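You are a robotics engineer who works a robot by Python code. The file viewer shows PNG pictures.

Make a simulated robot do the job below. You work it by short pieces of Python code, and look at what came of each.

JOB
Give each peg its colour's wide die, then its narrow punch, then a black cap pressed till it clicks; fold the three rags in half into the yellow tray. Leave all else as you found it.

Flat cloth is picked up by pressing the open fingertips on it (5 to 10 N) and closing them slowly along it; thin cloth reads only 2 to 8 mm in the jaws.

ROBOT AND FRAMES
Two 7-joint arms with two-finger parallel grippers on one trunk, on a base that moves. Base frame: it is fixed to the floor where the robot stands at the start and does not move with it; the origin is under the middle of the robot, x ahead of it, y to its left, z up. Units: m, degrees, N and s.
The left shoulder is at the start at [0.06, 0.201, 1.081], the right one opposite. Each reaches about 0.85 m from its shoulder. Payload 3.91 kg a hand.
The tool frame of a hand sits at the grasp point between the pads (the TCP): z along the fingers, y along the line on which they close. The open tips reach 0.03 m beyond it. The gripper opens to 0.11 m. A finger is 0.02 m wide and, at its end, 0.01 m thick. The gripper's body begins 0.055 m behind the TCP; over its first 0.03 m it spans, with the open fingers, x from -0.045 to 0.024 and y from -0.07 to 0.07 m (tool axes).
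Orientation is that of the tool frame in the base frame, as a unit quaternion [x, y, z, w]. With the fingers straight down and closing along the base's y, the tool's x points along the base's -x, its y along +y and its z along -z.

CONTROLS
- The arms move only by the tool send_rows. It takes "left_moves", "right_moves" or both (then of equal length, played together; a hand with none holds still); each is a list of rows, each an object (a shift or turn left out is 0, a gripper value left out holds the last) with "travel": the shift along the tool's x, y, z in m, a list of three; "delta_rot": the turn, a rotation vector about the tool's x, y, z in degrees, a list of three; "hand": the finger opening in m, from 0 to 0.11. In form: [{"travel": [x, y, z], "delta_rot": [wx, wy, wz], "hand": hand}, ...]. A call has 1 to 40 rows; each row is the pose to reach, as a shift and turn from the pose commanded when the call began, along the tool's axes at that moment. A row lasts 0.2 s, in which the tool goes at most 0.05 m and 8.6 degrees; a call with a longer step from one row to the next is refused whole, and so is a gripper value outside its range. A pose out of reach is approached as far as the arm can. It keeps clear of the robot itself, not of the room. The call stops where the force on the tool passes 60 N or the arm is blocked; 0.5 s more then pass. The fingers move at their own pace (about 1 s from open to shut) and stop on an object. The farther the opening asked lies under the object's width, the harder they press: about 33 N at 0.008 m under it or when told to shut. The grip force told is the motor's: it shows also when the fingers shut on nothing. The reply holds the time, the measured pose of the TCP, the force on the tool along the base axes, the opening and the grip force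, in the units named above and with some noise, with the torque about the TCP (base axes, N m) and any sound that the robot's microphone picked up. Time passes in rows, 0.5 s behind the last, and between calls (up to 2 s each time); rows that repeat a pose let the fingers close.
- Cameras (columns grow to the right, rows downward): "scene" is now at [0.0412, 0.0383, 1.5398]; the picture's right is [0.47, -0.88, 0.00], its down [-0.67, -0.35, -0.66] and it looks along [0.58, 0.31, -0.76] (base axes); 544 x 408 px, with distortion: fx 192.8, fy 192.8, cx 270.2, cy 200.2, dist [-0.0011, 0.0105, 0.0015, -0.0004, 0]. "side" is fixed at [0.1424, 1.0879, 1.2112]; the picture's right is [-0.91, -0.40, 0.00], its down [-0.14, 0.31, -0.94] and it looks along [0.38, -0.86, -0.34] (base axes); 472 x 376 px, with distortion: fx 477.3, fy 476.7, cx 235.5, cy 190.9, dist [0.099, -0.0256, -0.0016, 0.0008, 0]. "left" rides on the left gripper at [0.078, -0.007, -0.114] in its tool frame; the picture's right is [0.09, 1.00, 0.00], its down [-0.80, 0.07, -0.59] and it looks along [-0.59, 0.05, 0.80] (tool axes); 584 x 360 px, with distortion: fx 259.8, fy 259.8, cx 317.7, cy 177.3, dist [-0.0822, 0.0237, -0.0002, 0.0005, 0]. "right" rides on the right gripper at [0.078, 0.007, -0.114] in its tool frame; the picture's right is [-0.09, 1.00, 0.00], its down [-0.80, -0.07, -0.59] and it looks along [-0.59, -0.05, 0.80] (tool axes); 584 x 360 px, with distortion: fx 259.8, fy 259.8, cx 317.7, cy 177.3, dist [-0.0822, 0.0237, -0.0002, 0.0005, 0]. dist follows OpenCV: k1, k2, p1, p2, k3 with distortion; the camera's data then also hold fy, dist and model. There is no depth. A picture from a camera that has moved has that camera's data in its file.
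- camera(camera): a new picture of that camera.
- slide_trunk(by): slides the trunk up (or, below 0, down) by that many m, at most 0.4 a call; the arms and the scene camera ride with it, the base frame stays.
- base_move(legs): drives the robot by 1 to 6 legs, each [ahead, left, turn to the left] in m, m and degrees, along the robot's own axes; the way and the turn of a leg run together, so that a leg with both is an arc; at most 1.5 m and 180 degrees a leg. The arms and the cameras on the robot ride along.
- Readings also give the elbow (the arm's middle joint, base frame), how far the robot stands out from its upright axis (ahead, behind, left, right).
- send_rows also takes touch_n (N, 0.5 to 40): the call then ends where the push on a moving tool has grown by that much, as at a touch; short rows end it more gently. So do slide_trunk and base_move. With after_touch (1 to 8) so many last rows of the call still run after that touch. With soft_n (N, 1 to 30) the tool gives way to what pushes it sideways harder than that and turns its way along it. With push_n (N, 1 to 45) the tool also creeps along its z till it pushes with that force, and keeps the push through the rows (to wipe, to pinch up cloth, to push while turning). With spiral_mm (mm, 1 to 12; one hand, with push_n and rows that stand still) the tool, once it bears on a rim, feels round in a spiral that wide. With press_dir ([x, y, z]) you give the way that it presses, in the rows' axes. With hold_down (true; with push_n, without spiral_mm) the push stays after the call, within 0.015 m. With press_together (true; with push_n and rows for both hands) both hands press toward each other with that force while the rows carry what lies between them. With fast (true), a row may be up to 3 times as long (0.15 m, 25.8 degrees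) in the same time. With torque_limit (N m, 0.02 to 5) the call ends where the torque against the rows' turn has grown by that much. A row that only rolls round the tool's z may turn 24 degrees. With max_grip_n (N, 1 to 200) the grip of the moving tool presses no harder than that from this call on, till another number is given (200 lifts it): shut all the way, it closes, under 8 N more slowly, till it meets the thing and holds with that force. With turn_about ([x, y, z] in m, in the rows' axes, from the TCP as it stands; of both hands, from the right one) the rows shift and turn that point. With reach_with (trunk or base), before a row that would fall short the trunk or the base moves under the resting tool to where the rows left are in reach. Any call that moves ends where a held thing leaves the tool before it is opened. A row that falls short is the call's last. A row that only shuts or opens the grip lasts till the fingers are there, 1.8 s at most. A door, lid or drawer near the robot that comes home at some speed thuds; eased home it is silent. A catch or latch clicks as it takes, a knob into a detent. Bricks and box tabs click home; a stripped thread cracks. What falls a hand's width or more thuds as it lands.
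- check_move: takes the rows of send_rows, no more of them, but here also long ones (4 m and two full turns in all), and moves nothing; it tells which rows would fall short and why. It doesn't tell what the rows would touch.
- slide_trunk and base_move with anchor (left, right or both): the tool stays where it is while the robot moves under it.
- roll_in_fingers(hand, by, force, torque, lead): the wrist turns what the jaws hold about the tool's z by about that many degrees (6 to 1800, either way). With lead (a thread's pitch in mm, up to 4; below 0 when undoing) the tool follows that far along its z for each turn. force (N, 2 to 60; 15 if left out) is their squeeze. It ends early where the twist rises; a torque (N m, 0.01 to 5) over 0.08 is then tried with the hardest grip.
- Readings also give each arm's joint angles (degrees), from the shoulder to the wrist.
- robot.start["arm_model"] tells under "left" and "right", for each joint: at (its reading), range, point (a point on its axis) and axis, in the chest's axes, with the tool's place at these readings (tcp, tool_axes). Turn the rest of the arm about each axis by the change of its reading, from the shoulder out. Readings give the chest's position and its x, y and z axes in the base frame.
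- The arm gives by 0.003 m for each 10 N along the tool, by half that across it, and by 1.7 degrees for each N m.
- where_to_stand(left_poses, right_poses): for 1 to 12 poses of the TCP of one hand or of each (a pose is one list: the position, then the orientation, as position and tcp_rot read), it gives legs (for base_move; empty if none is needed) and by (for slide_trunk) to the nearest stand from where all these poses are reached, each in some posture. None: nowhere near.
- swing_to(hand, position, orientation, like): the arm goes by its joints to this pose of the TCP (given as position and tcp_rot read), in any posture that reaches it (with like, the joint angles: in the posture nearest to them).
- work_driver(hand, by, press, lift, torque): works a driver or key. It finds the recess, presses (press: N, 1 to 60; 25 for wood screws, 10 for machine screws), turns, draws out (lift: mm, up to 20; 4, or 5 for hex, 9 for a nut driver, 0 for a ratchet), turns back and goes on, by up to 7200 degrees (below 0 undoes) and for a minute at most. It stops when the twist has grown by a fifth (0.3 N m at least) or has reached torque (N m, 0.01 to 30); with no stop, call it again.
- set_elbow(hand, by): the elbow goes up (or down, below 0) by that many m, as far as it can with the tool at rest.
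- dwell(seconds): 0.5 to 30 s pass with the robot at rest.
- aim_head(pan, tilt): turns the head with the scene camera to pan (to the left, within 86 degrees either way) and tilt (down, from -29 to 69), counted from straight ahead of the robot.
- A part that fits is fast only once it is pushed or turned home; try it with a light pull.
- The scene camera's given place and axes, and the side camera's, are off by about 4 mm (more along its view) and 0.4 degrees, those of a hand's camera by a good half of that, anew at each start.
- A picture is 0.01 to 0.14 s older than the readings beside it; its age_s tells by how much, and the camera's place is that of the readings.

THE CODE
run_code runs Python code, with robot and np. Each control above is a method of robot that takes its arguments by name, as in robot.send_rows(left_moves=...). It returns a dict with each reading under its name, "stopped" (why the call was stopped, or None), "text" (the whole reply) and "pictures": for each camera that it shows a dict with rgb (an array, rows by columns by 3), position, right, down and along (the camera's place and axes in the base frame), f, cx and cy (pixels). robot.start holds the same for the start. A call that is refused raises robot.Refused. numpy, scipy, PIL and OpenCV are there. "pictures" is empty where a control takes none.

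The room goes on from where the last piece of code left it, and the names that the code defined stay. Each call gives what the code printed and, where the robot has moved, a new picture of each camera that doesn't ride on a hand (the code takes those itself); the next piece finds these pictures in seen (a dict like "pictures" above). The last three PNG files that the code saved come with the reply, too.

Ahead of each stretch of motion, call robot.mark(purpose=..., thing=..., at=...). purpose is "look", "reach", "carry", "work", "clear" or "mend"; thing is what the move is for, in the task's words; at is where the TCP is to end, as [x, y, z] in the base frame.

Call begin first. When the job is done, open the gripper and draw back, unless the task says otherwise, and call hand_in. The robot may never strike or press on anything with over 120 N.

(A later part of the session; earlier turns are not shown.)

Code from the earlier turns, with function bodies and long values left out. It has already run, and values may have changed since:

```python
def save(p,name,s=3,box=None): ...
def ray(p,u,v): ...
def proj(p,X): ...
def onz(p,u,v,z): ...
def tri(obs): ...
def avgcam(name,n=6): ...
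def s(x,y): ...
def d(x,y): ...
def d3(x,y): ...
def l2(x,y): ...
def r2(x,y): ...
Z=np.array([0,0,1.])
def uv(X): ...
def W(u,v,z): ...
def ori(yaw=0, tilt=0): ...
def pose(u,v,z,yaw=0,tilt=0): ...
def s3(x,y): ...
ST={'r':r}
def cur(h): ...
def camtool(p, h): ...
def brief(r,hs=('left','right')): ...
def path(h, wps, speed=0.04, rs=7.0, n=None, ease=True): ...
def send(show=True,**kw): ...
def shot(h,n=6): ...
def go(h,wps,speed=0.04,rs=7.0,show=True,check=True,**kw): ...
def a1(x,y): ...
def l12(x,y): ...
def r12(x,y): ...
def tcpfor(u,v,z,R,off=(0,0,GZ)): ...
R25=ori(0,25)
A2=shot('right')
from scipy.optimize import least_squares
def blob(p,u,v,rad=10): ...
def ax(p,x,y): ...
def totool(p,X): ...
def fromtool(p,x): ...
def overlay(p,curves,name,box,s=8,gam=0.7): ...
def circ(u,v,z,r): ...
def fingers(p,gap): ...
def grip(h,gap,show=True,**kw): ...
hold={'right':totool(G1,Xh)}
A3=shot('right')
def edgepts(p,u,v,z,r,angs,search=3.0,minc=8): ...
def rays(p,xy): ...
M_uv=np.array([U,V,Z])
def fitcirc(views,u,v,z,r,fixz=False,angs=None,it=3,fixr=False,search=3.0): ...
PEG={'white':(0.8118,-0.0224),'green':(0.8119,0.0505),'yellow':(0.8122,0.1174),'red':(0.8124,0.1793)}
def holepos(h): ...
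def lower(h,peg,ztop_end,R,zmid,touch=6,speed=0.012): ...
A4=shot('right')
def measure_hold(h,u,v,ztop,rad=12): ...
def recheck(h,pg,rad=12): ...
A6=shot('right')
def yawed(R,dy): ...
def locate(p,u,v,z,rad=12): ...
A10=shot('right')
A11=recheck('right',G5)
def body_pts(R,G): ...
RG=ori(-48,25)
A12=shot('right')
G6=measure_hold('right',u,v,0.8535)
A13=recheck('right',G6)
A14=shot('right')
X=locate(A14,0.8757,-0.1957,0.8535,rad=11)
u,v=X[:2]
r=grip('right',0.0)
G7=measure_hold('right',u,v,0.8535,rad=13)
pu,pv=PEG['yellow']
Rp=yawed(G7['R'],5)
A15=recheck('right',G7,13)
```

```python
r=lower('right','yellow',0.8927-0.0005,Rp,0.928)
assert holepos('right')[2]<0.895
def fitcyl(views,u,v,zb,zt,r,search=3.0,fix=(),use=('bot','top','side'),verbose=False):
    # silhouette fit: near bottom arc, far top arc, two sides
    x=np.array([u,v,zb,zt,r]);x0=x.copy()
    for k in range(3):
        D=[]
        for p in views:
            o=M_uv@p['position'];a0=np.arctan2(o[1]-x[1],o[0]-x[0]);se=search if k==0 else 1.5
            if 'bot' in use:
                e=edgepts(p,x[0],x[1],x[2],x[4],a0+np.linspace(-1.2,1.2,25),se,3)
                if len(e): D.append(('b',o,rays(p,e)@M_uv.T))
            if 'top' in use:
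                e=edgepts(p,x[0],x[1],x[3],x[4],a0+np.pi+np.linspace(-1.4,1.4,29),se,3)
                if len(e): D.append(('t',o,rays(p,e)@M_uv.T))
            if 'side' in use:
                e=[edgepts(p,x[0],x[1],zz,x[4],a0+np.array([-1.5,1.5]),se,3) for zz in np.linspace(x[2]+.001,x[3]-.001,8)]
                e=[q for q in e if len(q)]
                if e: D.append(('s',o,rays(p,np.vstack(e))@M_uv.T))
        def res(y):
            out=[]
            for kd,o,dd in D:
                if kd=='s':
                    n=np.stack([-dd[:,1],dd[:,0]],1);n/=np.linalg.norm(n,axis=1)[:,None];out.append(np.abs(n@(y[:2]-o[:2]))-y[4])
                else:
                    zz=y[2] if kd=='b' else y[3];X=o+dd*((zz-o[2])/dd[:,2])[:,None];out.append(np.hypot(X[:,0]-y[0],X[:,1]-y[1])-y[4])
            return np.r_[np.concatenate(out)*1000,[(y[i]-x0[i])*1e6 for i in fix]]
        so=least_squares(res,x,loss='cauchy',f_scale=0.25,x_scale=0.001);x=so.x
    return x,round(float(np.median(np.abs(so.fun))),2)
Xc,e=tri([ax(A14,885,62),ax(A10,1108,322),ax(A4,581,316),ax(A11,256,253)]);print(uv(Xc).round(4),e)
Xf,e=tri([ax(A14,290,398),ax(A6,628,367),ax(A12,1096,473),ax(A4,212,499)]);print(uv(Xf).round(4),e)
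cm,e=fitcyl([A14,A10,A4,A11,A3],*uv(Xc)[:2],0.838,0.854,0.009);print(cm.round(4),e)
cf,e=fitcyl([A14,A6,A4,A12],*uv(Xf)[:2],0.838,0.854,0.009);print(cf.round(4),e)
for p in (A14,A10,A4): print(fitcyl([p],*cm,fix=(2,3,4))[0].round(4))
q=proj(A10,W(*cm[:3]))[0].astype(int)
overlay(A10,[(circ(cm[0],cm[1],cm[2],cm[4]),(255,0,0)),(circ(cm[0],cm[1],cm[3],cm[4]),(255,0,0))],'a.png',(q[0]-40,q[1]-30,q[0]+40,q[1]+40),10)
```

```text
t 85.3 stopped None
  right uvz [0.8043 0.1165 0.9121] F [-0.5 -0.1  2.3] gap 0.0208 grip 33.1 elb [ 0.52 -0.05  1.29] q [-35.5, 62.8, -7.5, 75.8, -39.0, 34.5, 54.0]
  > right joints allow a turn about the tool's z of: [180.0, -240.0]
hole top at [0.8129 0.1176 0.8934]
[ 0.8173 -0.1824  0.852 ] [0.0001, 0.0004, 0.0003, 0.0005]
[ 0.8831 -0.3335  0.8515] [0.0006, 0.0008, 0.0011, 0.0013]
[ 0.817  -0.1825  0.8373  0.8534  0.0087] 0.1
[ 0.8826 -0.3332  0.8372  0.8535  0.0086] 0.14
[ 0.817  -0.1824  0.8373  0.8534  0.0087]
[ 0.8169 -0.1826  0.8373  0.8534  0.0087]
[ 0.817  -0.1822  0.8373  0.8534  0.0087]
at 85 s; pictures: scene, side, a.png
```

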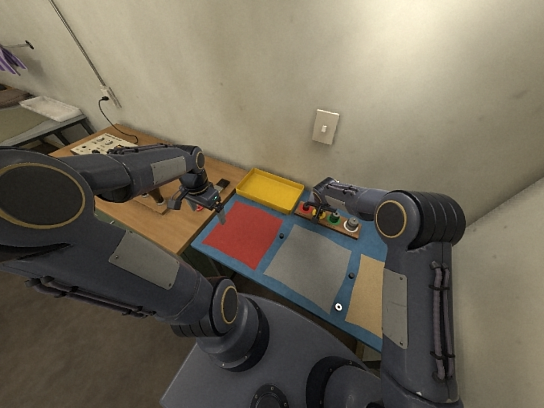

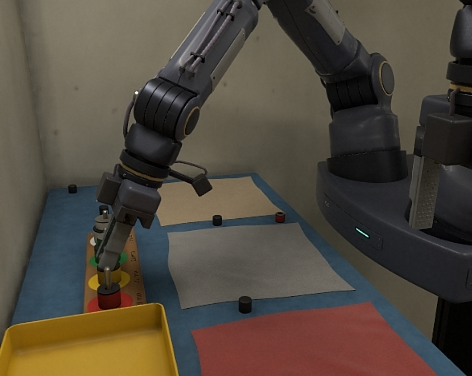

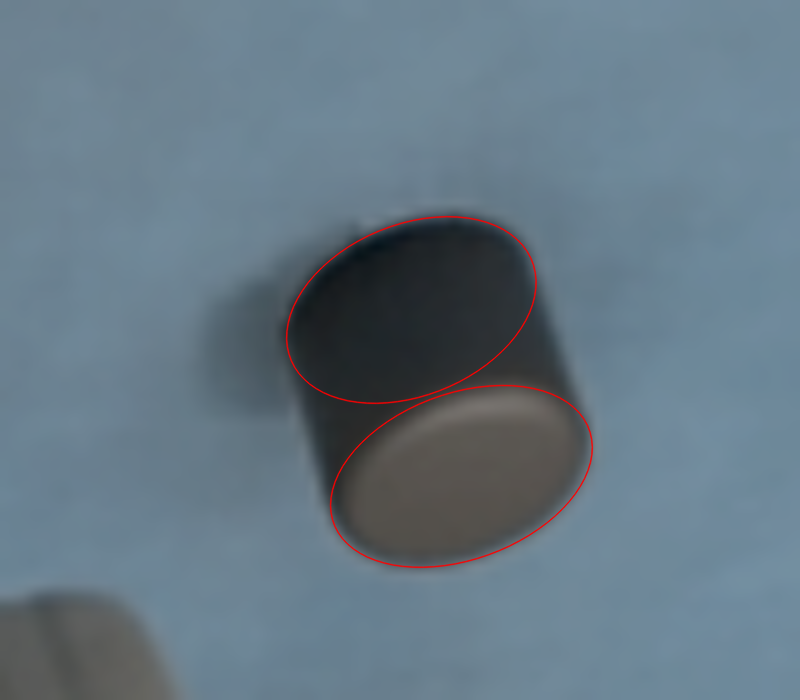

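```python
robot.mark(purpose='clear',thing='yellow punch',at=list(tcpfor(0.812,0.09,0.942,R25)))
grip('right',0.035,show=False)
R10=ori(0,10)
robot.mark(purpose='reach',thing='black cap',at=list(tcpfor(0.815,-0.1825,0.888,R10)))
r=go('right',[(tcpfor(0.8125,0.1176,0.92,Rp),Rp),(tcpfor(0.812,0.09,0.942,R25),R25),(tcpfor(0.812,-0.07,0.935,ori(0,17)),ori(0,17)),(tcpfor(0.815,-0.1825,0.888,R10),R10)],speed=0.04)
RL=ori(-45,0)
for yw in(-30,-45,-60):
    Rq=ori(yw,0)
    rows=path('left',[(tcpfor(0.52,0.15,0.97,Rq),ori(yw*.6,0),0.04),(tcpfor(0.4853,-0.055,0.89,Rq),Rq,0.04),(tcpfor(0.4853,-0.055,0.852,Rq),Rq,0.04)])
    print(yw,robot.check_move(left_moves=rows)['text'])
```

```text
t 89.1 stopped None
  right uvz [ 0.8128 -0.1835  0.9075] F [-0.1  0.2 -0.1] gap 0.0347 grip 0.1 elb [ 0.53 -0.25  1.29] q [1.5, 48.0, 0.7, 80.0, -28.7, 44.9, 16.1]
  > right joints allow a turn about the tool's z of: [210.0, -210.0]
-30 every row is in reach
-45 every row is in reach
-60 every row is in reach
at 89 s; pictures: scene, side
```

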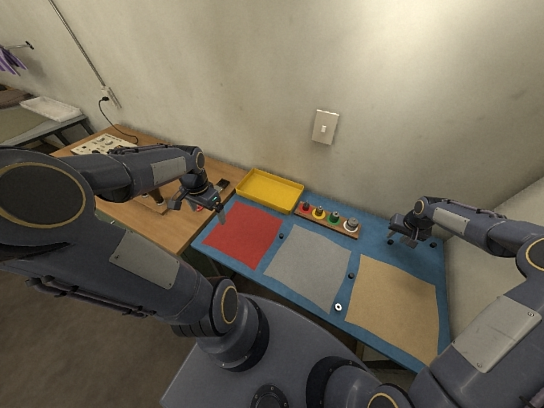

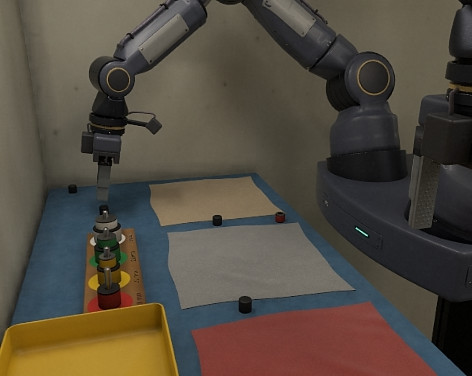

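```python
RL=ori(-70,0)
robot.mark(purpose='reach',thing='red punch',at=list(tcpfor(0.4853,-0.055,0.853,RL)))
r=go('left',[(tcpfor(0.515,0.16,0.975,RL),ori(-40,0),0.036),(tcpfor(0.487,-0.02,0.92,RL),ori(-66,0),0.036),(tcpfor(0.4853,-0.052,0.89,RL),RL,0.036)],speed=0.043)
B1=shot('left'); save(B1,'a.png',3,(40,0,584,260))
X=locate(B1,0.4853,-0.055,0.8535,rad=12)
```

```text
t 93.3 stopped None
  left uvz [ 0.4839 -0.0525  0.9106] F [0.2 0.4 0.2] gap 0.0363 grip 0.1 elb [0.5  0.17 1.33] q [-33.5, 51.4, 26.4, 113.6, -46.6, 47.1, 24.7]
  > left joints allow a turn about the tool's z of: [210.0, -210.0]
found at [ 0.4867 -0.0586  0.8535] off [ 0.0014 -0.0036] hole px 12.5
at 93 s; pictures: scene, side, a.png
```

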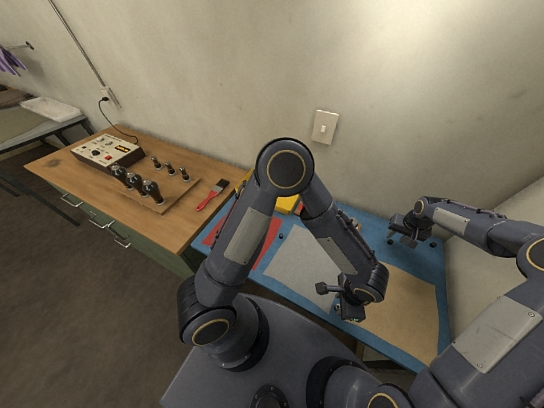

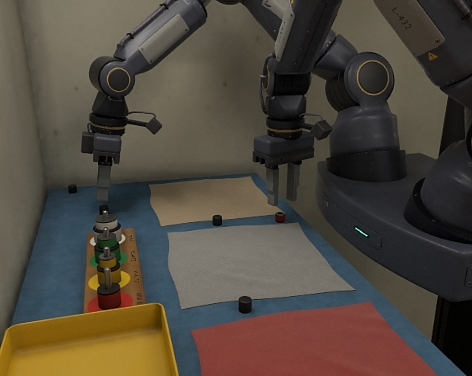

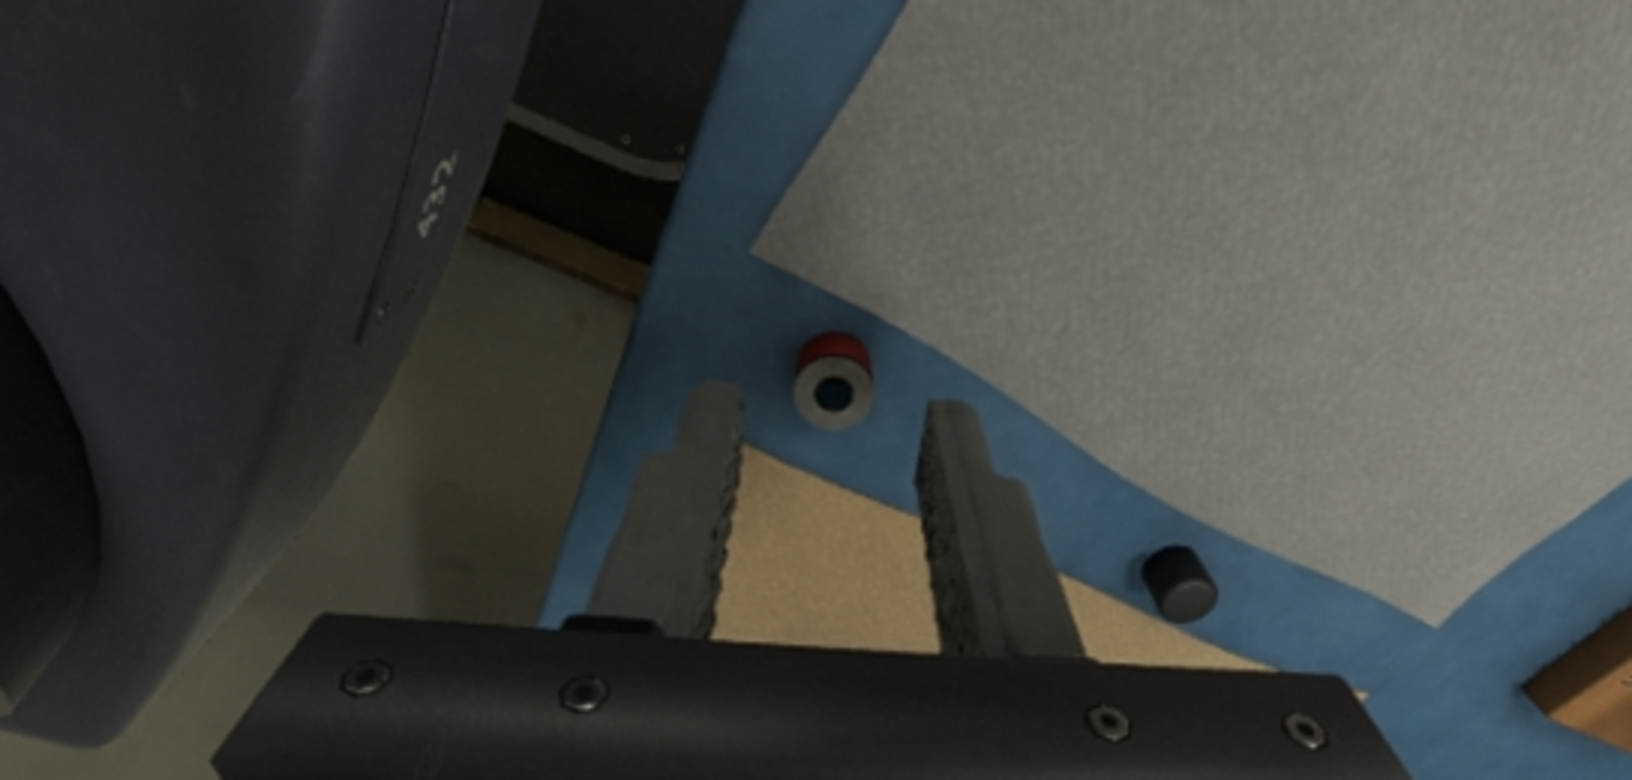

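```python
o,w=blob(*r12(350,111),7);print('R1',uv(onz(*o,0.8535)).round(4))
print('B1 fit',fitcyl([B1],X[0],X[1],0.8375,0.8535,0.0095,fix=(2,3)))
print('greyFR',uv(onz(*ax(B1,1437,629),0.839)).round(4),uv(onz(*ax(A2,1186,84),0.839)).round(4))
print('tanFL',uv(onz(*ax(B1,1368,696),0.839)).round(4),uv(onz(*ax(A2,1007,124),0.839)).round(4))
print('greyNR',uv(onz(*ax(B1,750,253),0.839)).round(4),uv(onz(*r12(376,39),0.839)).round(4))
overlay(B1,fingers(B1,.0363),'a.png',(250,95,400,215),9)
overlay(A14,fingers(A14,.0389),'b.png',(250,95,400,215),9)
```

```text
R1 [ 0.4848 -0.0551  0.8535]
B1 fit (array([ 0.48683667, -0.05873658,  0.8375    ,  0.8535    ,  0.00971537]), 0.08)
greyFR [ 0.7133 -0.0567  0.839 ] [ 0.7088 -0.0523  0.839 ]
tanFL [ 0.7175 -0.0914  0.839 ] [ 0.7145 -0.0876  0.839 ]
greyNR [ 0.4562 -0.04    0.839 ] [ 0.455  -0.0361  0.839 ]
at 93 s; pictures: a.png, b.png
```

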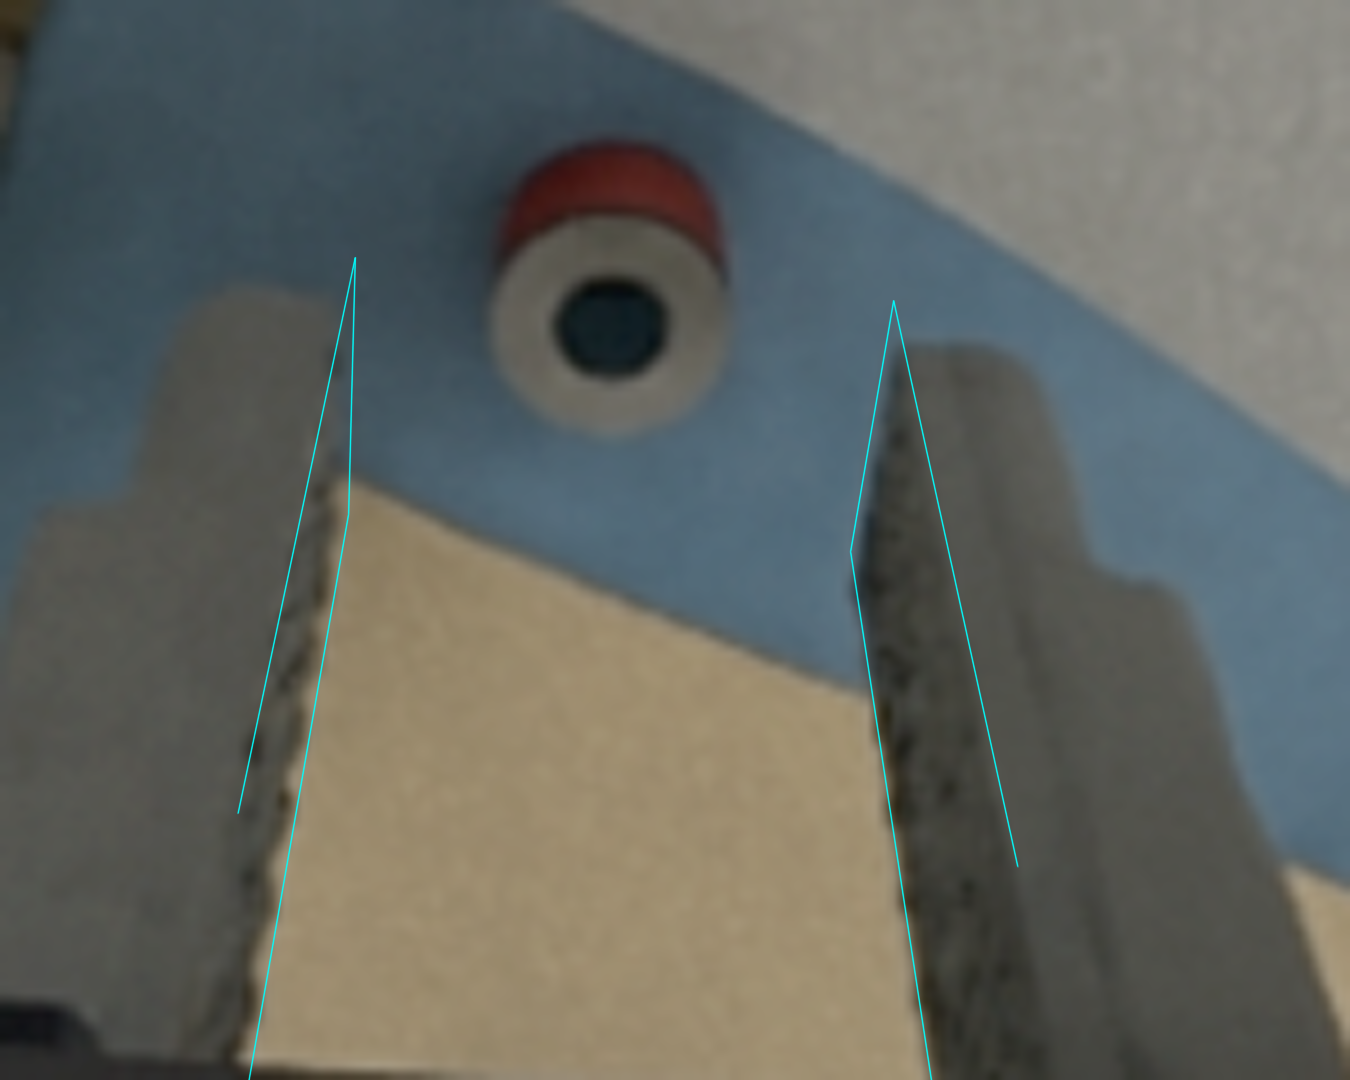

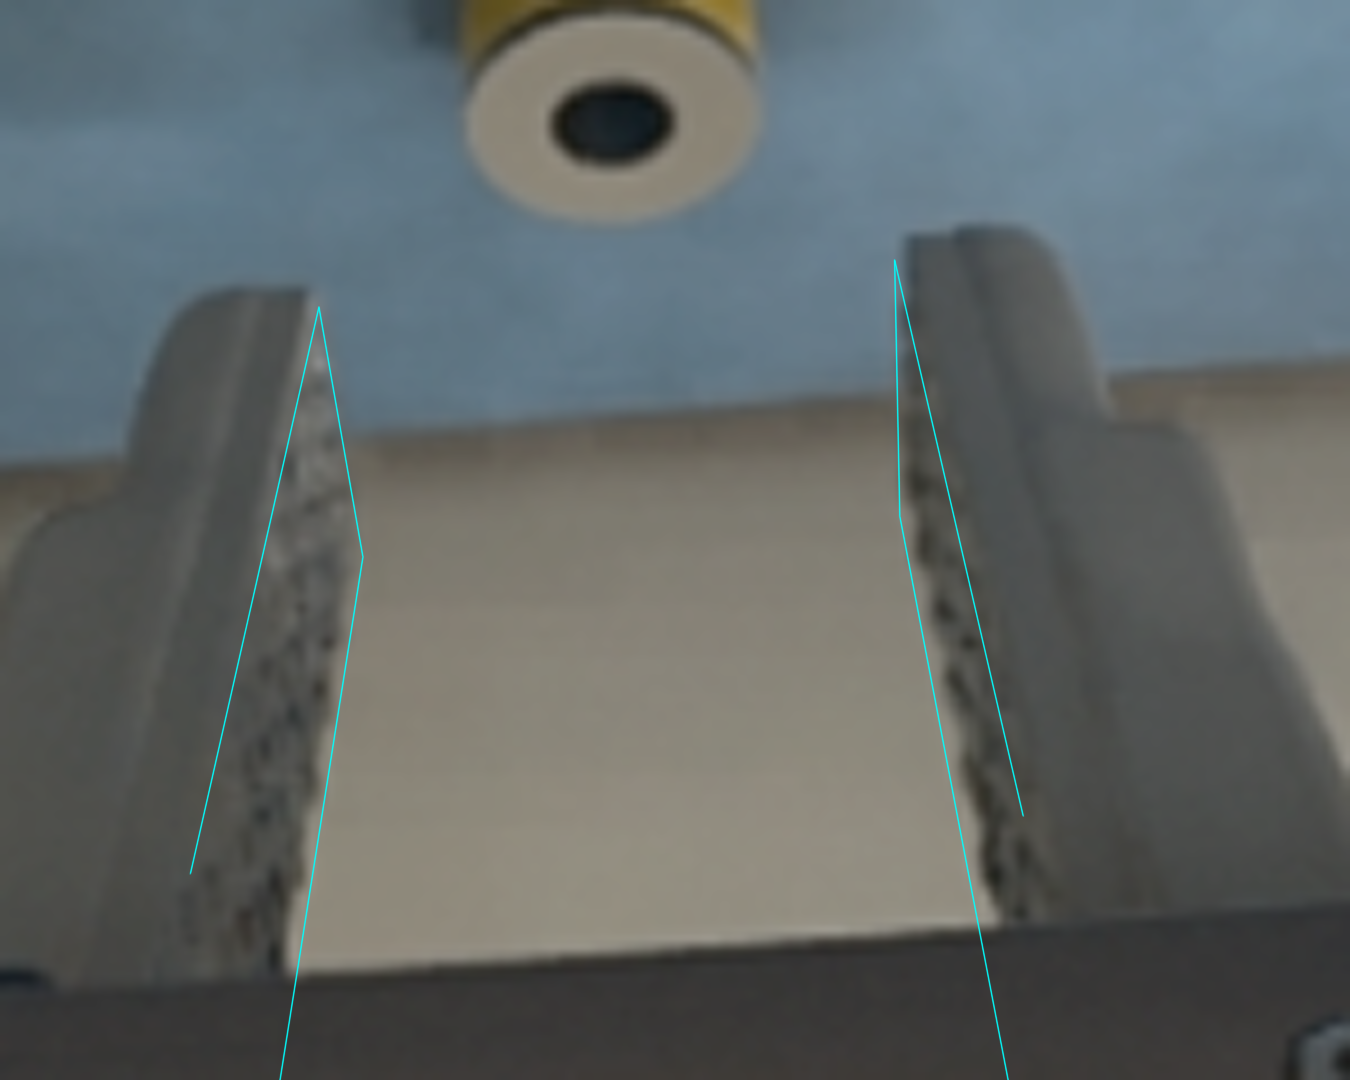

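```python
def corr(p):
    if p.get('corr'): return p
    p=dict(p);p['corr']=True
    if p['hand']=='left': p['position']=p['position']-0.0028*p['down']+0.0002*p['right']
    return p
def shot(h,n=6):
    p=avgcam(h,n); p['tcp'],p['R']=cur(h); p['hand']=h; return corr(p)
B1=corr(B1)
X=locate(B1,0.4853,-0.055,0.8548,rad=12)
u,v=X[:2]
go('left',[(tcpfor(u,v,0.87,RL),RL),(tcpfor(u,v,0.853,RL),RL)],speed=0.018)
r=grip('left',0.0)
G8=measure_hold('left',u,v,0.8548,rad=12)
assert 0.016<r['left_finger_gap']<0.022
pu,pv=0.8133,0.1795;Rp=yawed(G8['R'],60)
robot.mark(purpose='carry',thing='red punch',at=list(tcpfor(pu,pv,0.893,Rp)))
go('left',[(tcpfor(u+.01,v+.008,0.89,RL),G8['R']),(tcpfor(0.64,0.06,0.94,RL),yawed(G8['R'],30)),(tcpfor(0.77,0.155,0.945,RL),yawed(G8['R'],54)),(tcpfor(pu,pv,0.938,Rp,hold['left']),Rp)],speed=0.042)
B2=recheck('left',G8,12); save(B2,'a.png',3,(40,0,584,260))
for k in ('red','yellow','green'): print(k,fitcirc([B2],PEG[k][0]+.0007,PEG[k][1],0.8553,0.029,fixz=True))
```

```text
found at [ 0.4854 -0.0551  0.8548] off [ 0.0001 -0.0001] hole px 13.2
t 94.2 stopped None
  left uvz [ 0.4853 -0.0548  0.8732] F [-0.1 -0.  -0.1] gap 0.0363 grip 0.0 elb [0.51 0.15 1.31] q [-35.2, 56.3, 22.0, 113.7, -51.0, 41.2, 28.3]
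  > left joints allow a turn about the tool's z of: [210.0, -230.0]
t 95.0 stopped None
  left uvz [ 0.4857 -0.0544  0.8728] F [ 0.2 -0.1 -0.2] gap 0.0178 grip 32.7 elb [0.51 0.15 1.31] q [-35.1, 56.4, 22.0, 113.7, -51.0, 41.2, 28.2]
  > left joints allow a turn about the tool's z of: [210.0, -230.0]
held at [ 0.4857 -0.0551  0.8548] [-0.0006 -0.0003  0.018 ] px [316.6 155.5]
t 98.5 stopped None
  left uvz [0.8133 0.1781 0.956 ] F [ 0.   0.  -0.2] gap 0.0178 grip 33.2 elb [0.55 0.3  1.28] q [-1.9, 52.2, 13.5, 68.1, -33.2, 68.0, 15.4]
  > left joints allow a turn about the tool's z of: [200.0, -200.0]
shift in hand px [-0.2  -0.15] hole at [0.8139 0.1779 0.938 ]
red (array([0.81168177, 0.17912065, 0.8553    , 0.02873202]), 0.059172508023001835)
yellow (array([0.81154247, 0.11726815, 0.8553    , 0.02878749]), 0.039097806983166145)
green (array([0.81136541, 0.05048699, 0.8553    , 0.02864323]), 0.031382035205170314)
at 99 s; pictures: scene, side, a.png
```

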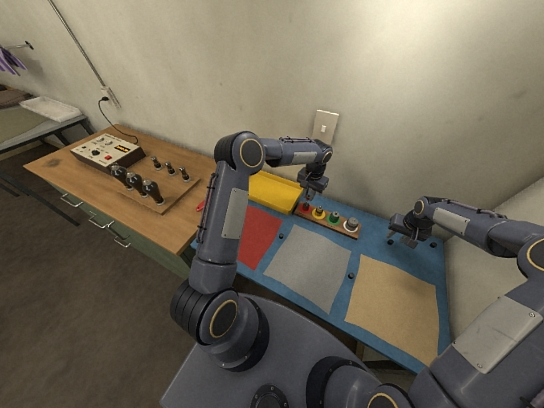

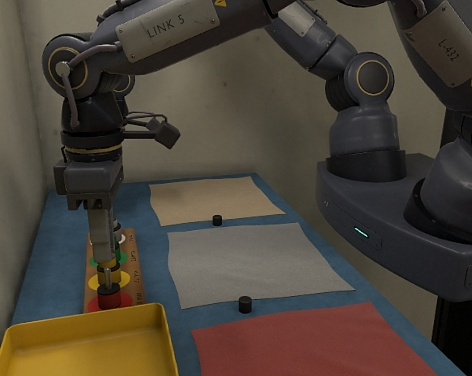

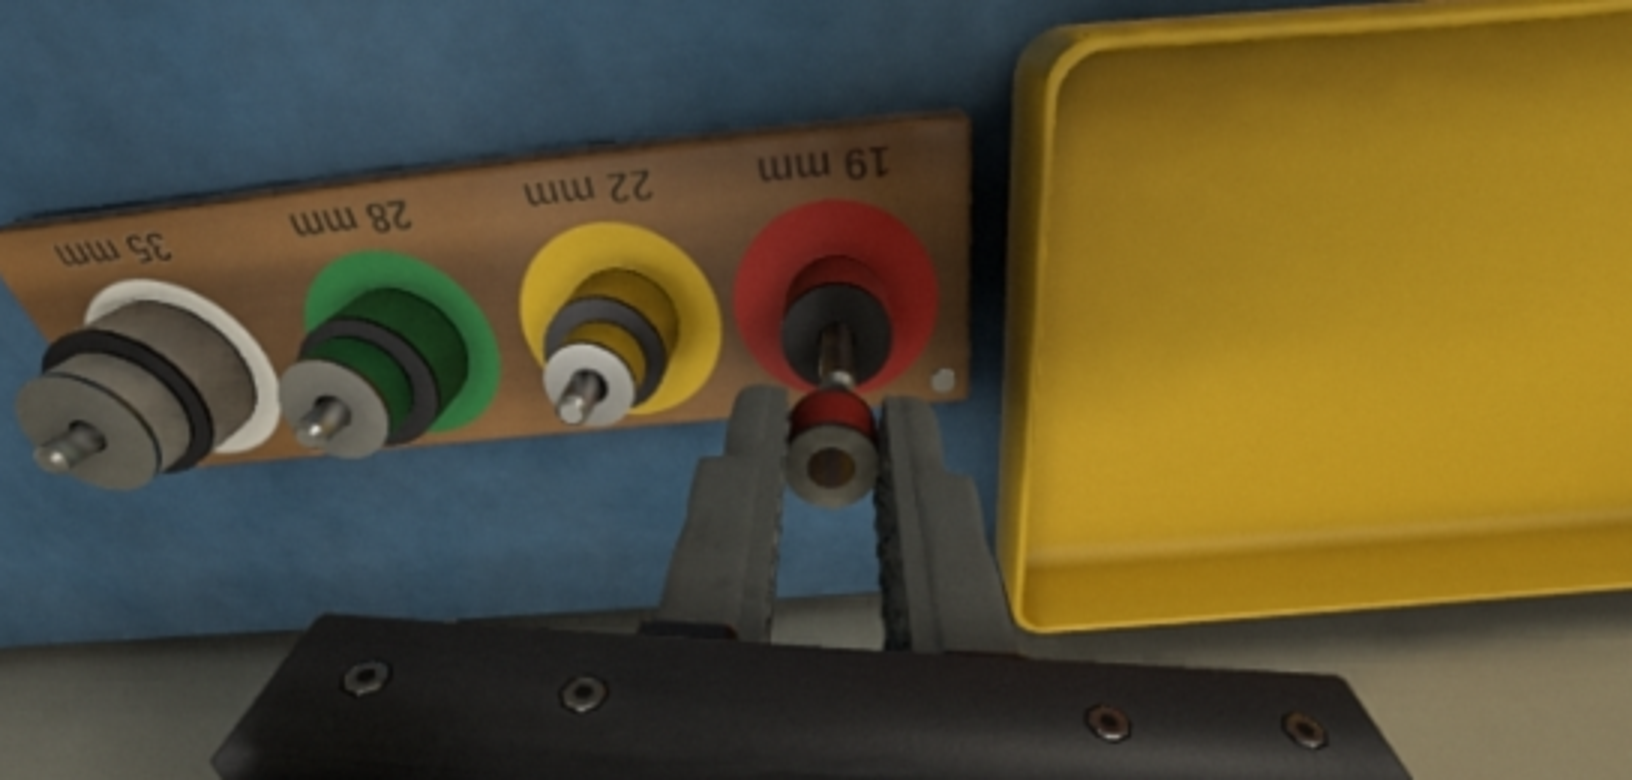

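```python
PEGL={'red':(0.8119,0.1792),'yellow':(0.8117,0.1173)}
def lower(h,peg,ztop_end,R,zmid,touch=6,speed=0.012):
    u,v=(PEGL if h=='left' else PEG)[peg]
    r=go(h,[(tcpfor(u,v,zmid,R,hold[h]),R),(tcpfor(u,v,ztop_end,R,hold[h]),R)],speed=speed,touch_n=touch)
    print('hole top at',holepos(h).round(4)); return r
r=lower('left','red',0.8935,Rp,0.929)
B3=shot('left',4); save(B3,'b.png',3,(40,0,584,260))
assert holepos('left')[2]<0.897
robot.mark(purpose='clear',thing='red punch',at=list(tcpfor(0.80,0.18,0.935,Rp)))
grip('left',0.034,show=False)
RC=ori(-10,0)
robot.mark(purpose='reach',thing='black cap',at=list(tcpfor(0.639,0.2164,0.853,RC)))
r=go('left',[(tcpfor(0.811,0.179,0.92,Rp),Rp),(tcpfor(0.785,0.185,0.936,Rp),Rp),(tcpfor(0.68,0.208,0.922,RC),RC),(tcpfor(0.639,0.2164,0.888,RC),RC)],speed=0.04)
B4=shot('left'); save(B4,'a.png',3,(40,0,584,260))
```

```text
t 100.6 stopped None
  left uvz [0.8113 0.1796 0.9127] F [-0.2  0.2  1.1] gap 0.0178 grip 32.9 elb [0.56 0.3  1.26] q [-0.6, 55.2, 12.1, 70.4, -33.9, 62.1, 16.9]
  > left joints allow a turn about the tool's z of: [200.0, -200.0]
hole top at [0.8119 0.1791 0.8947]
t 103.2 stopped None
  left uvz [0.6386 0.2177 0.907 ] F [-0.   0.3 -0.1] gap 0.0337 grip 0.0 elb [0.47 0.34 1.34] q [2.6, 33.3, 9.4, 113.7, -39.1, 42.0, 27.0]
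  > left joints allow a turn about the tool's z of: [220.0, -230.0]
at 103 s; pictures: scene, side, b.png, a.png
```

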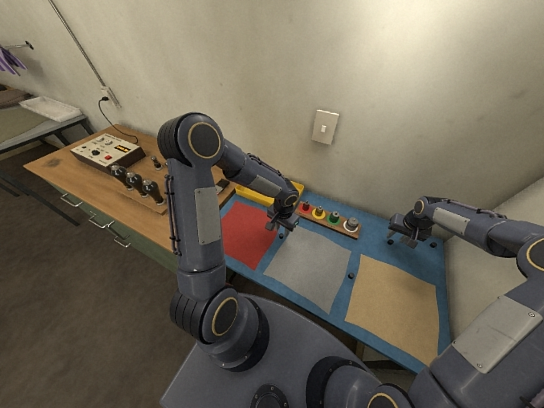

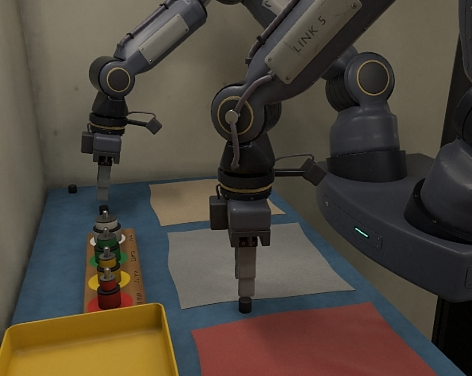

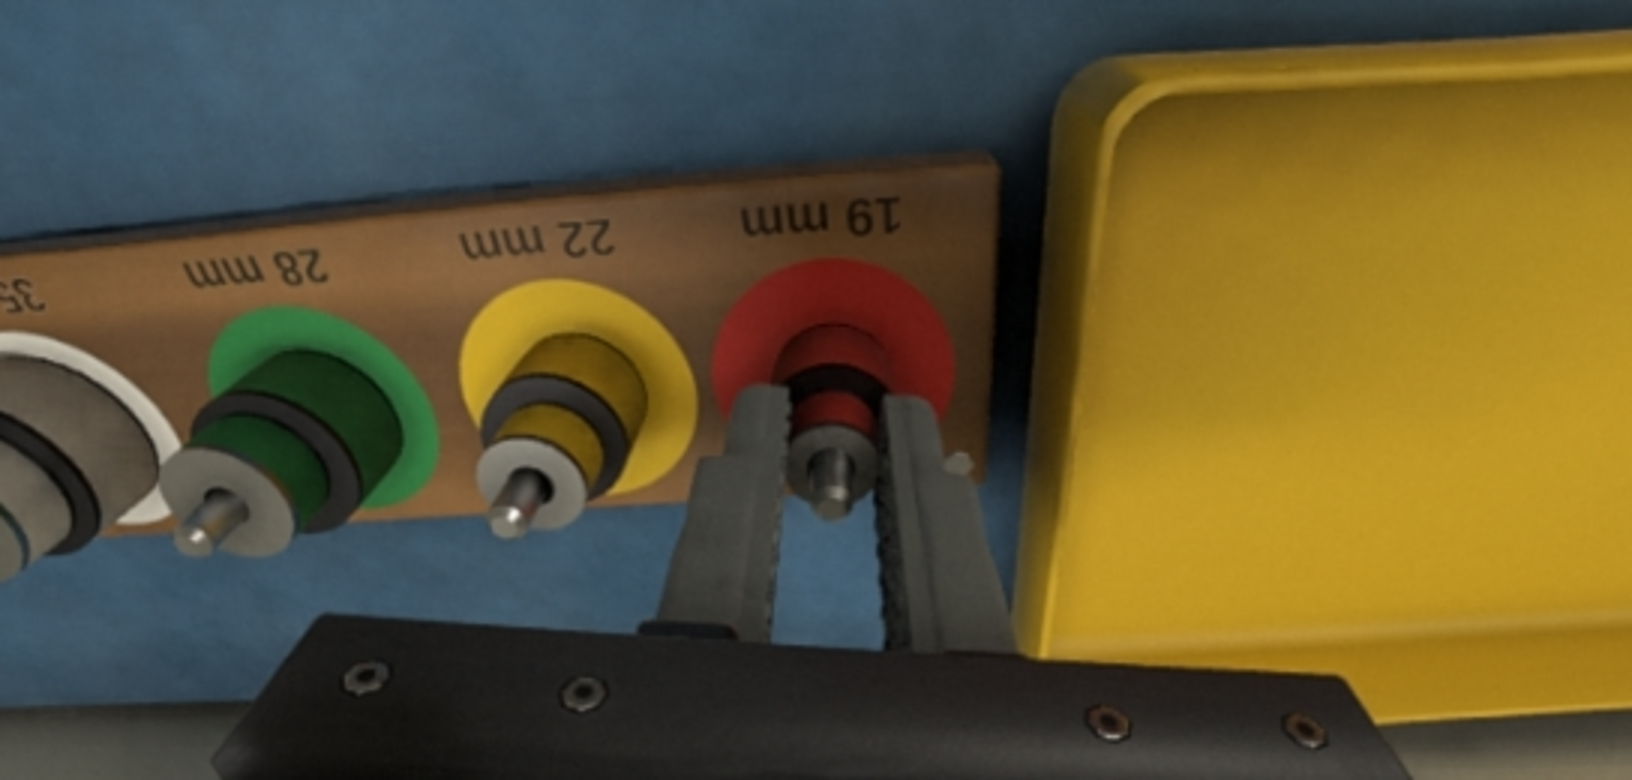

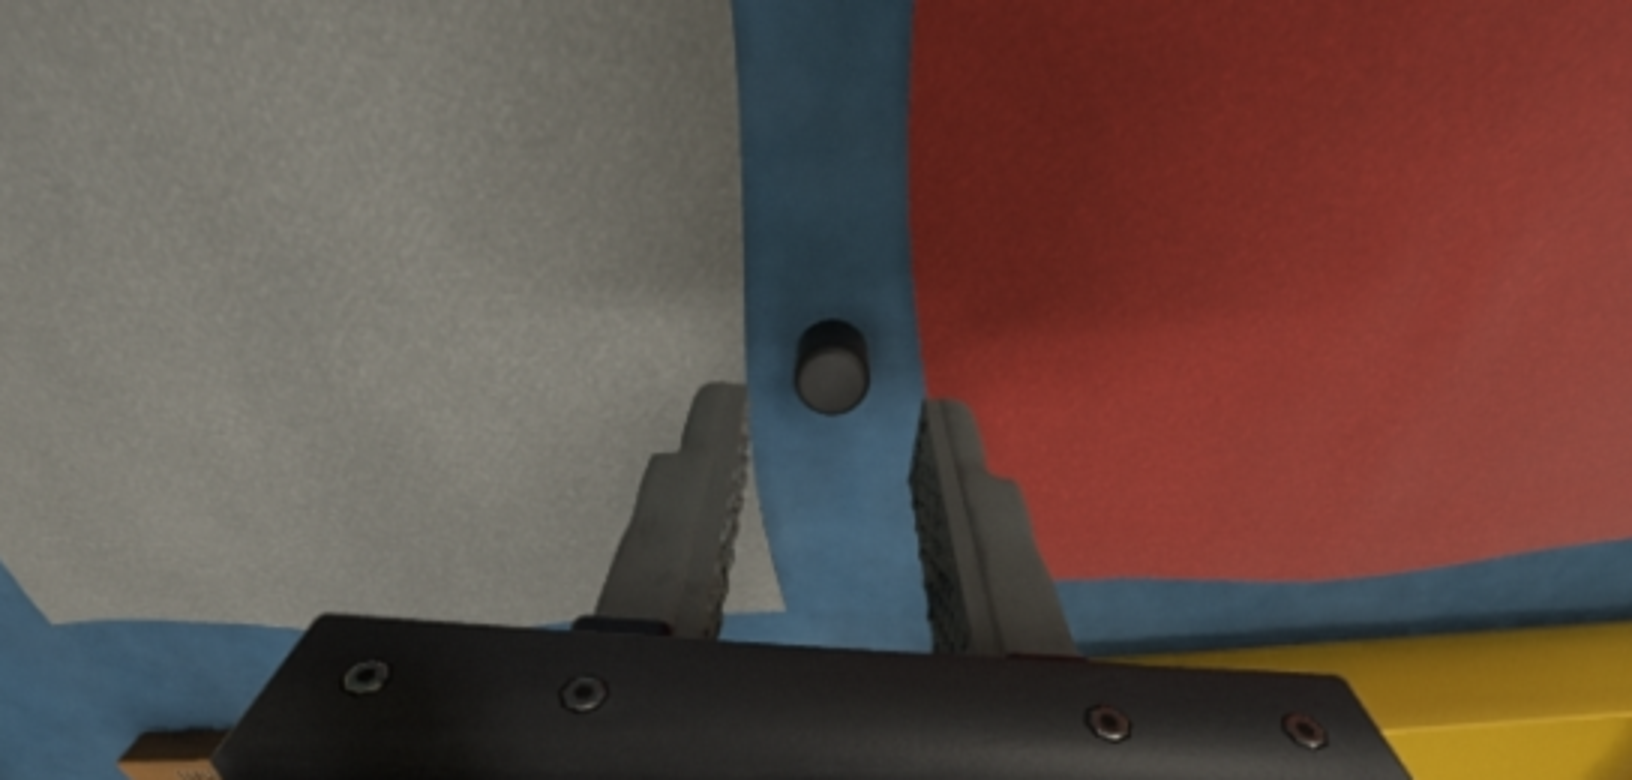

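```python
X=uv(onz(*ax(B4,832,381),0.8547))
c1,e=fitcyl([B4],X[0],X[1],0.8386,0.8547,0.0087,fix=(2,3));print(c1.round(4),e)
u,v=c1[:2]
robot.mark(purpose='reach',thing='black cap',at=list(tcpfor(u,v,0.8535,RC)))
go('left',[(tcpfor(u,v,0.87,RC),RC,0.03),(tcpfor(u,v,0.8535,RC),RC,0.03)],speed=0.018)
r=grip('left',0.0)
G9=shot('left',6)
assert 0.014<r['left_finger_gap']<0.02
hx=totool(G9,W(u,v,0.8547));print(hx.round(4))
cc,e=fitcyl([G9],u,v,0.8386,0.8547,0.0087,fix=(2,3,4),use=('bot','top'),search=2);print(cc.round(4),e,totool(G9,W(cc[0],cc[1],0.8547)).round(4))
hold['left']=np.array([hx[0],-0.0003,hx[2]])
pu,pv=PEGL['red'];Rp=G9['R']
robot.mark(purpose='carry',thing='black cap',at=list(tcpfor(pu,pv,0.915,Rp,hold['left'])))
go('left',[(tcpfor(u+.01,v-.002,0.89,RC),Rp),(tcpfor(0.75,0.193,0.936,RC),Rp),(tcpfor(pu,pv,0.934,Rp,hold['left']),Rp)],speed=0.04)
B5=shot('left');hp=holepos('left');print(hp.round(4))
def capover(p,hp,peg,name,zoff=0):
    overlay(p,[(circ(hp[0],hp[1],hp[2],.0087),(255,0,0)),(circ(hp[0],hp[1],hp[2]-.0161,.0087),(255,0,0)),(circ(*peg,0.8935+zoff,.0037),(0,255,0)),(circ(*peg,0.907+zoff,.0037),(0,255,0)),(circ(*peg,0.854+zoff,.0288),(0,255,0))],name,(265,60,375,185),8,0.55)
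capover(B5,hp,PEGL['red'],'a.png',0.0013)
print(fitcirc([B5],pu,pv,0.8553,0.029,fixz=True))
```

```text
[0.6373 0.2172 0.8386 0.8547 0.0088] 0.06
t 104.3 stopped None
  left uvz [0.6373 0.2172 0.8742] F [0.3 0.2 0.3] gap 0.0297 grip 0.0 elb [0.49 0.34 1.33] q [2.0, 38.1, 6.6, 113.9, -42.4, 37.3, 29.5]
  > left joints allow a turn about the tool's z of: [220.0, -230.0]
t 105.2 stopped None
  left uvz [0.6373 0.2167 0.8735] F [ 0.3  0.3 -0.1] gap 0.0168 grip 32.8 elb [0.49 0.34 1.33] q [1.9, 38.2, 6.5, 113.9, -42.4, 37.3, 29.6]
  > left joints allow a turn about the tool's z of: [220.0, -230.0]
[-0.      0.0005  0.0188]
[0.6375 0.2164 0.8386 0.8547 0.0087] 0.08 [-0.0003 -0.0003  0.0188]
t 107.1 stopped None
  left uvz [0.8124 0.179  0.9526] F [ 0.1  0.1 -0.3] gap 0.0168 grip 32.9 elb [0.55 0.3  1.28] q [-1.7, 52.4, 13.5, 68.2, -33.1, 67.9, 15.2]
  > left joints allow a turn about the tool's z of: [200.0, -200.0]
[0.8123 0.1788 0.9338]
(array([0.81162215, 0.17920093, 0.8553    , 0.02874366]), 0.050405995132457235)
at 107 s; pictures: scene, side, a.png
```

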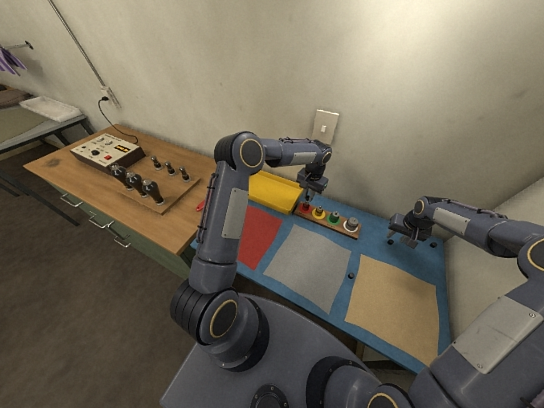

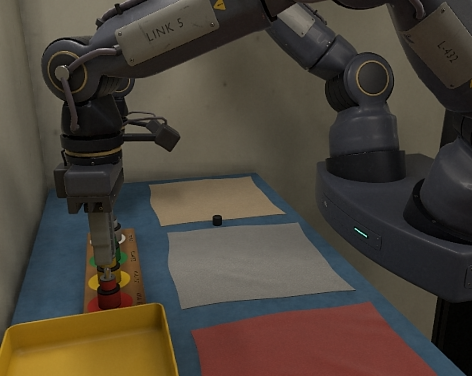

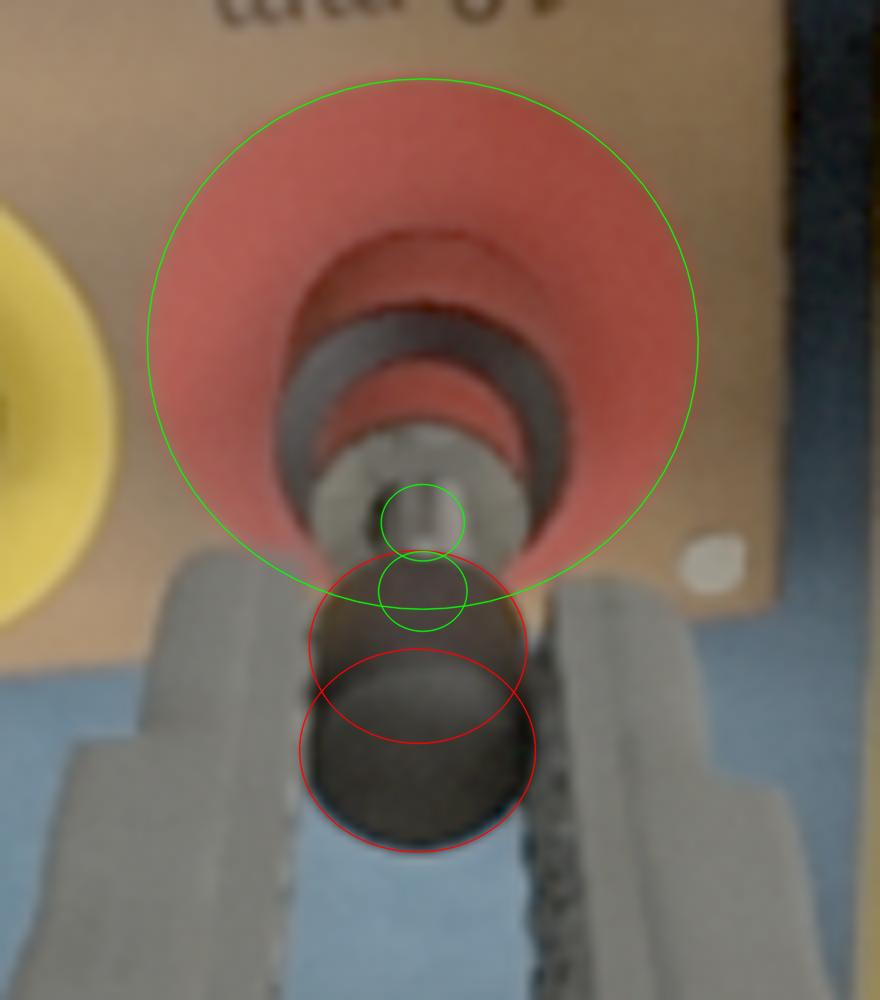

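```python
hold['left']=np.array([-0.0002,-0.0003,0.0188]);PEGL['red']=(0.8118,0.1792)
r=lower('left','red',0.911,Rp,0.928,touch=4,speed=0.004)
```

```text
t 109.1 stopped stopped in row 7 (left hand): the force on the tool changed by as much as was asked; the commanded pose now lies on the row's line, as far along as the tool got
  left uvz [0.8117 0.18   0.9338] F [ 0.4 -0.5 -0.2] gap 0.0168 grip 32.8 elb [0.55 0.3  1.27] q [-1.1, 53.7, 12.8, 69.3, -33.5, 65.4, 15.5]
  > left joints allow a turn about the tool's z of: [200.0, -200.0]
  > stopped in row 7 (left hand): the force on the tool changed by as much as was asked; the commanded pose now lies on the row's line, as far along as the tool got
hole top at [0.8118 0.1797 0.915 ]
at 109 s; pictures: scene, side
```

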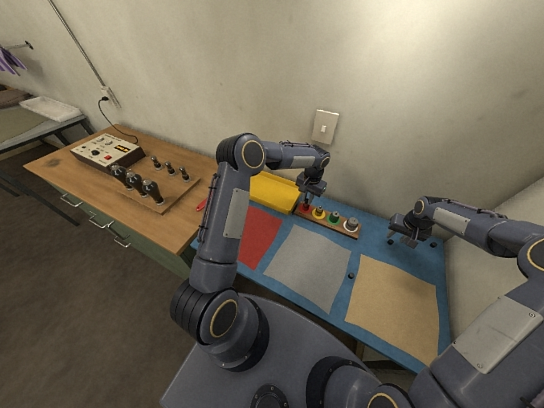

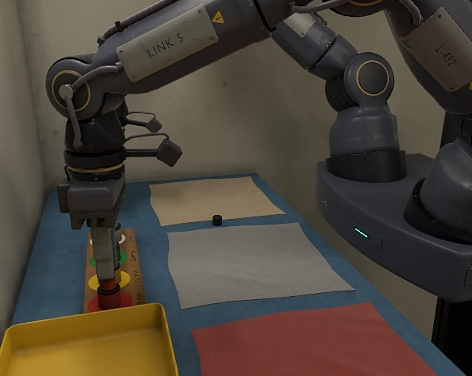

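```python
robot.mark(purpose='work',thing='black cap',at=list(cur('left')[0]-Z*0.003))
r=send(left_moves=[{} for i in range(6)],push_n=30)
print(holepos('left').round(4))
B6=shot('left');capover(B6,holepos('left'),PEGL['red'],'a.png',0.0013)
```

```text
t 110.6 stopped None
  left uvz [0.8122 0.1794 0.9301] F [-5.  2. 27.] gap 0.0168 grip 32.9 elb [0.56 0.3  1.27] q [-1.2, 54.4, 12.5, 68.8, -33.6, 64.8, 15.5]
  > left joints allow a turn about the tool's z of: [200.0, -200.0]
  > heard: snap
[0.8124 0.1791 0.9113]
at 111 s; pictures: scene, side, a.png
```

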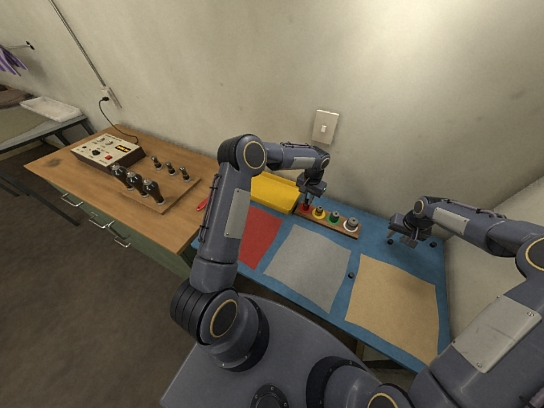

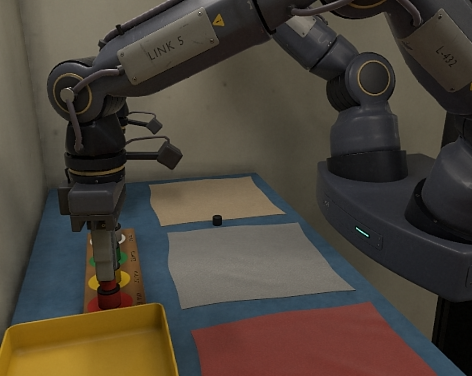

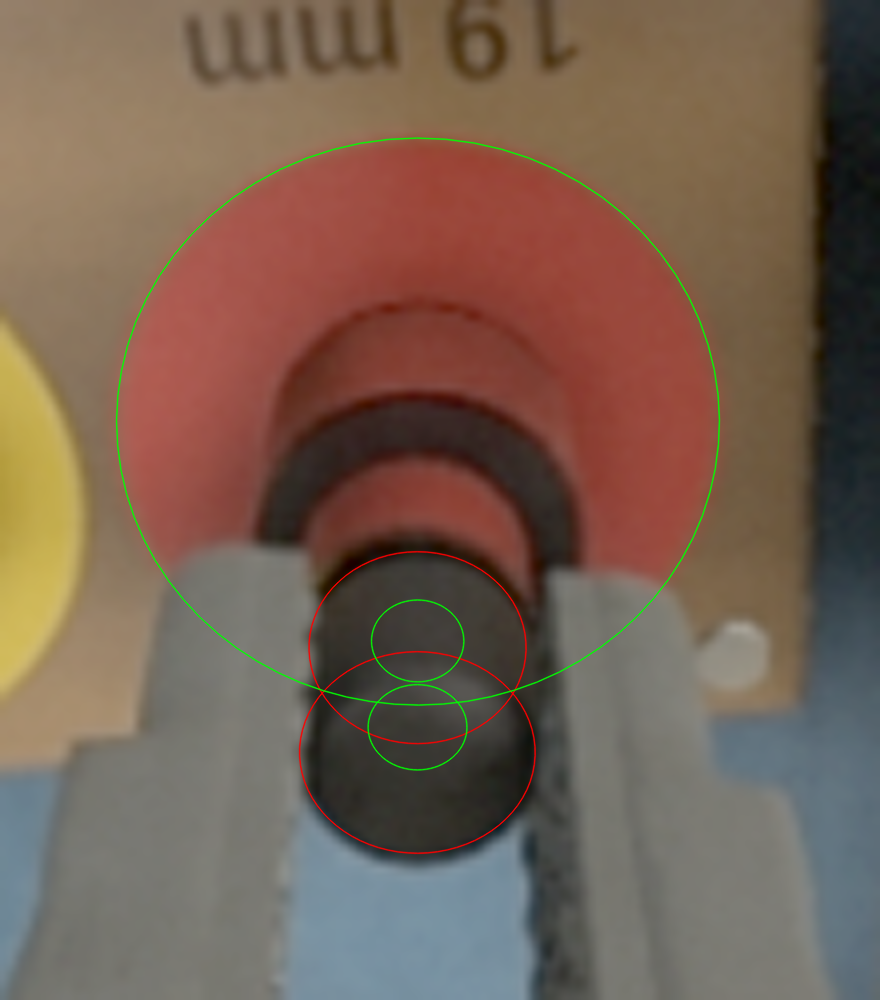

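```python
r=robot.dwell(seconds=0.5);ST['r']=r;brief(r,['left']);print(holepos('left').round(4))
```

```text
t 111.1 stopped None
  left uvz [0.8122 0.1794 0.93  ] F [-5.3  2.1 26.8] gap 0.0168 grip 32.9 elb [0.56 0.3  1.27] q [-1.2, 54.4, 12.5, 68.8, -33.6, 64.8, 15.5]
[0.8124 0.1791 0.9112]
at 111 s; pictures: scene, side
```

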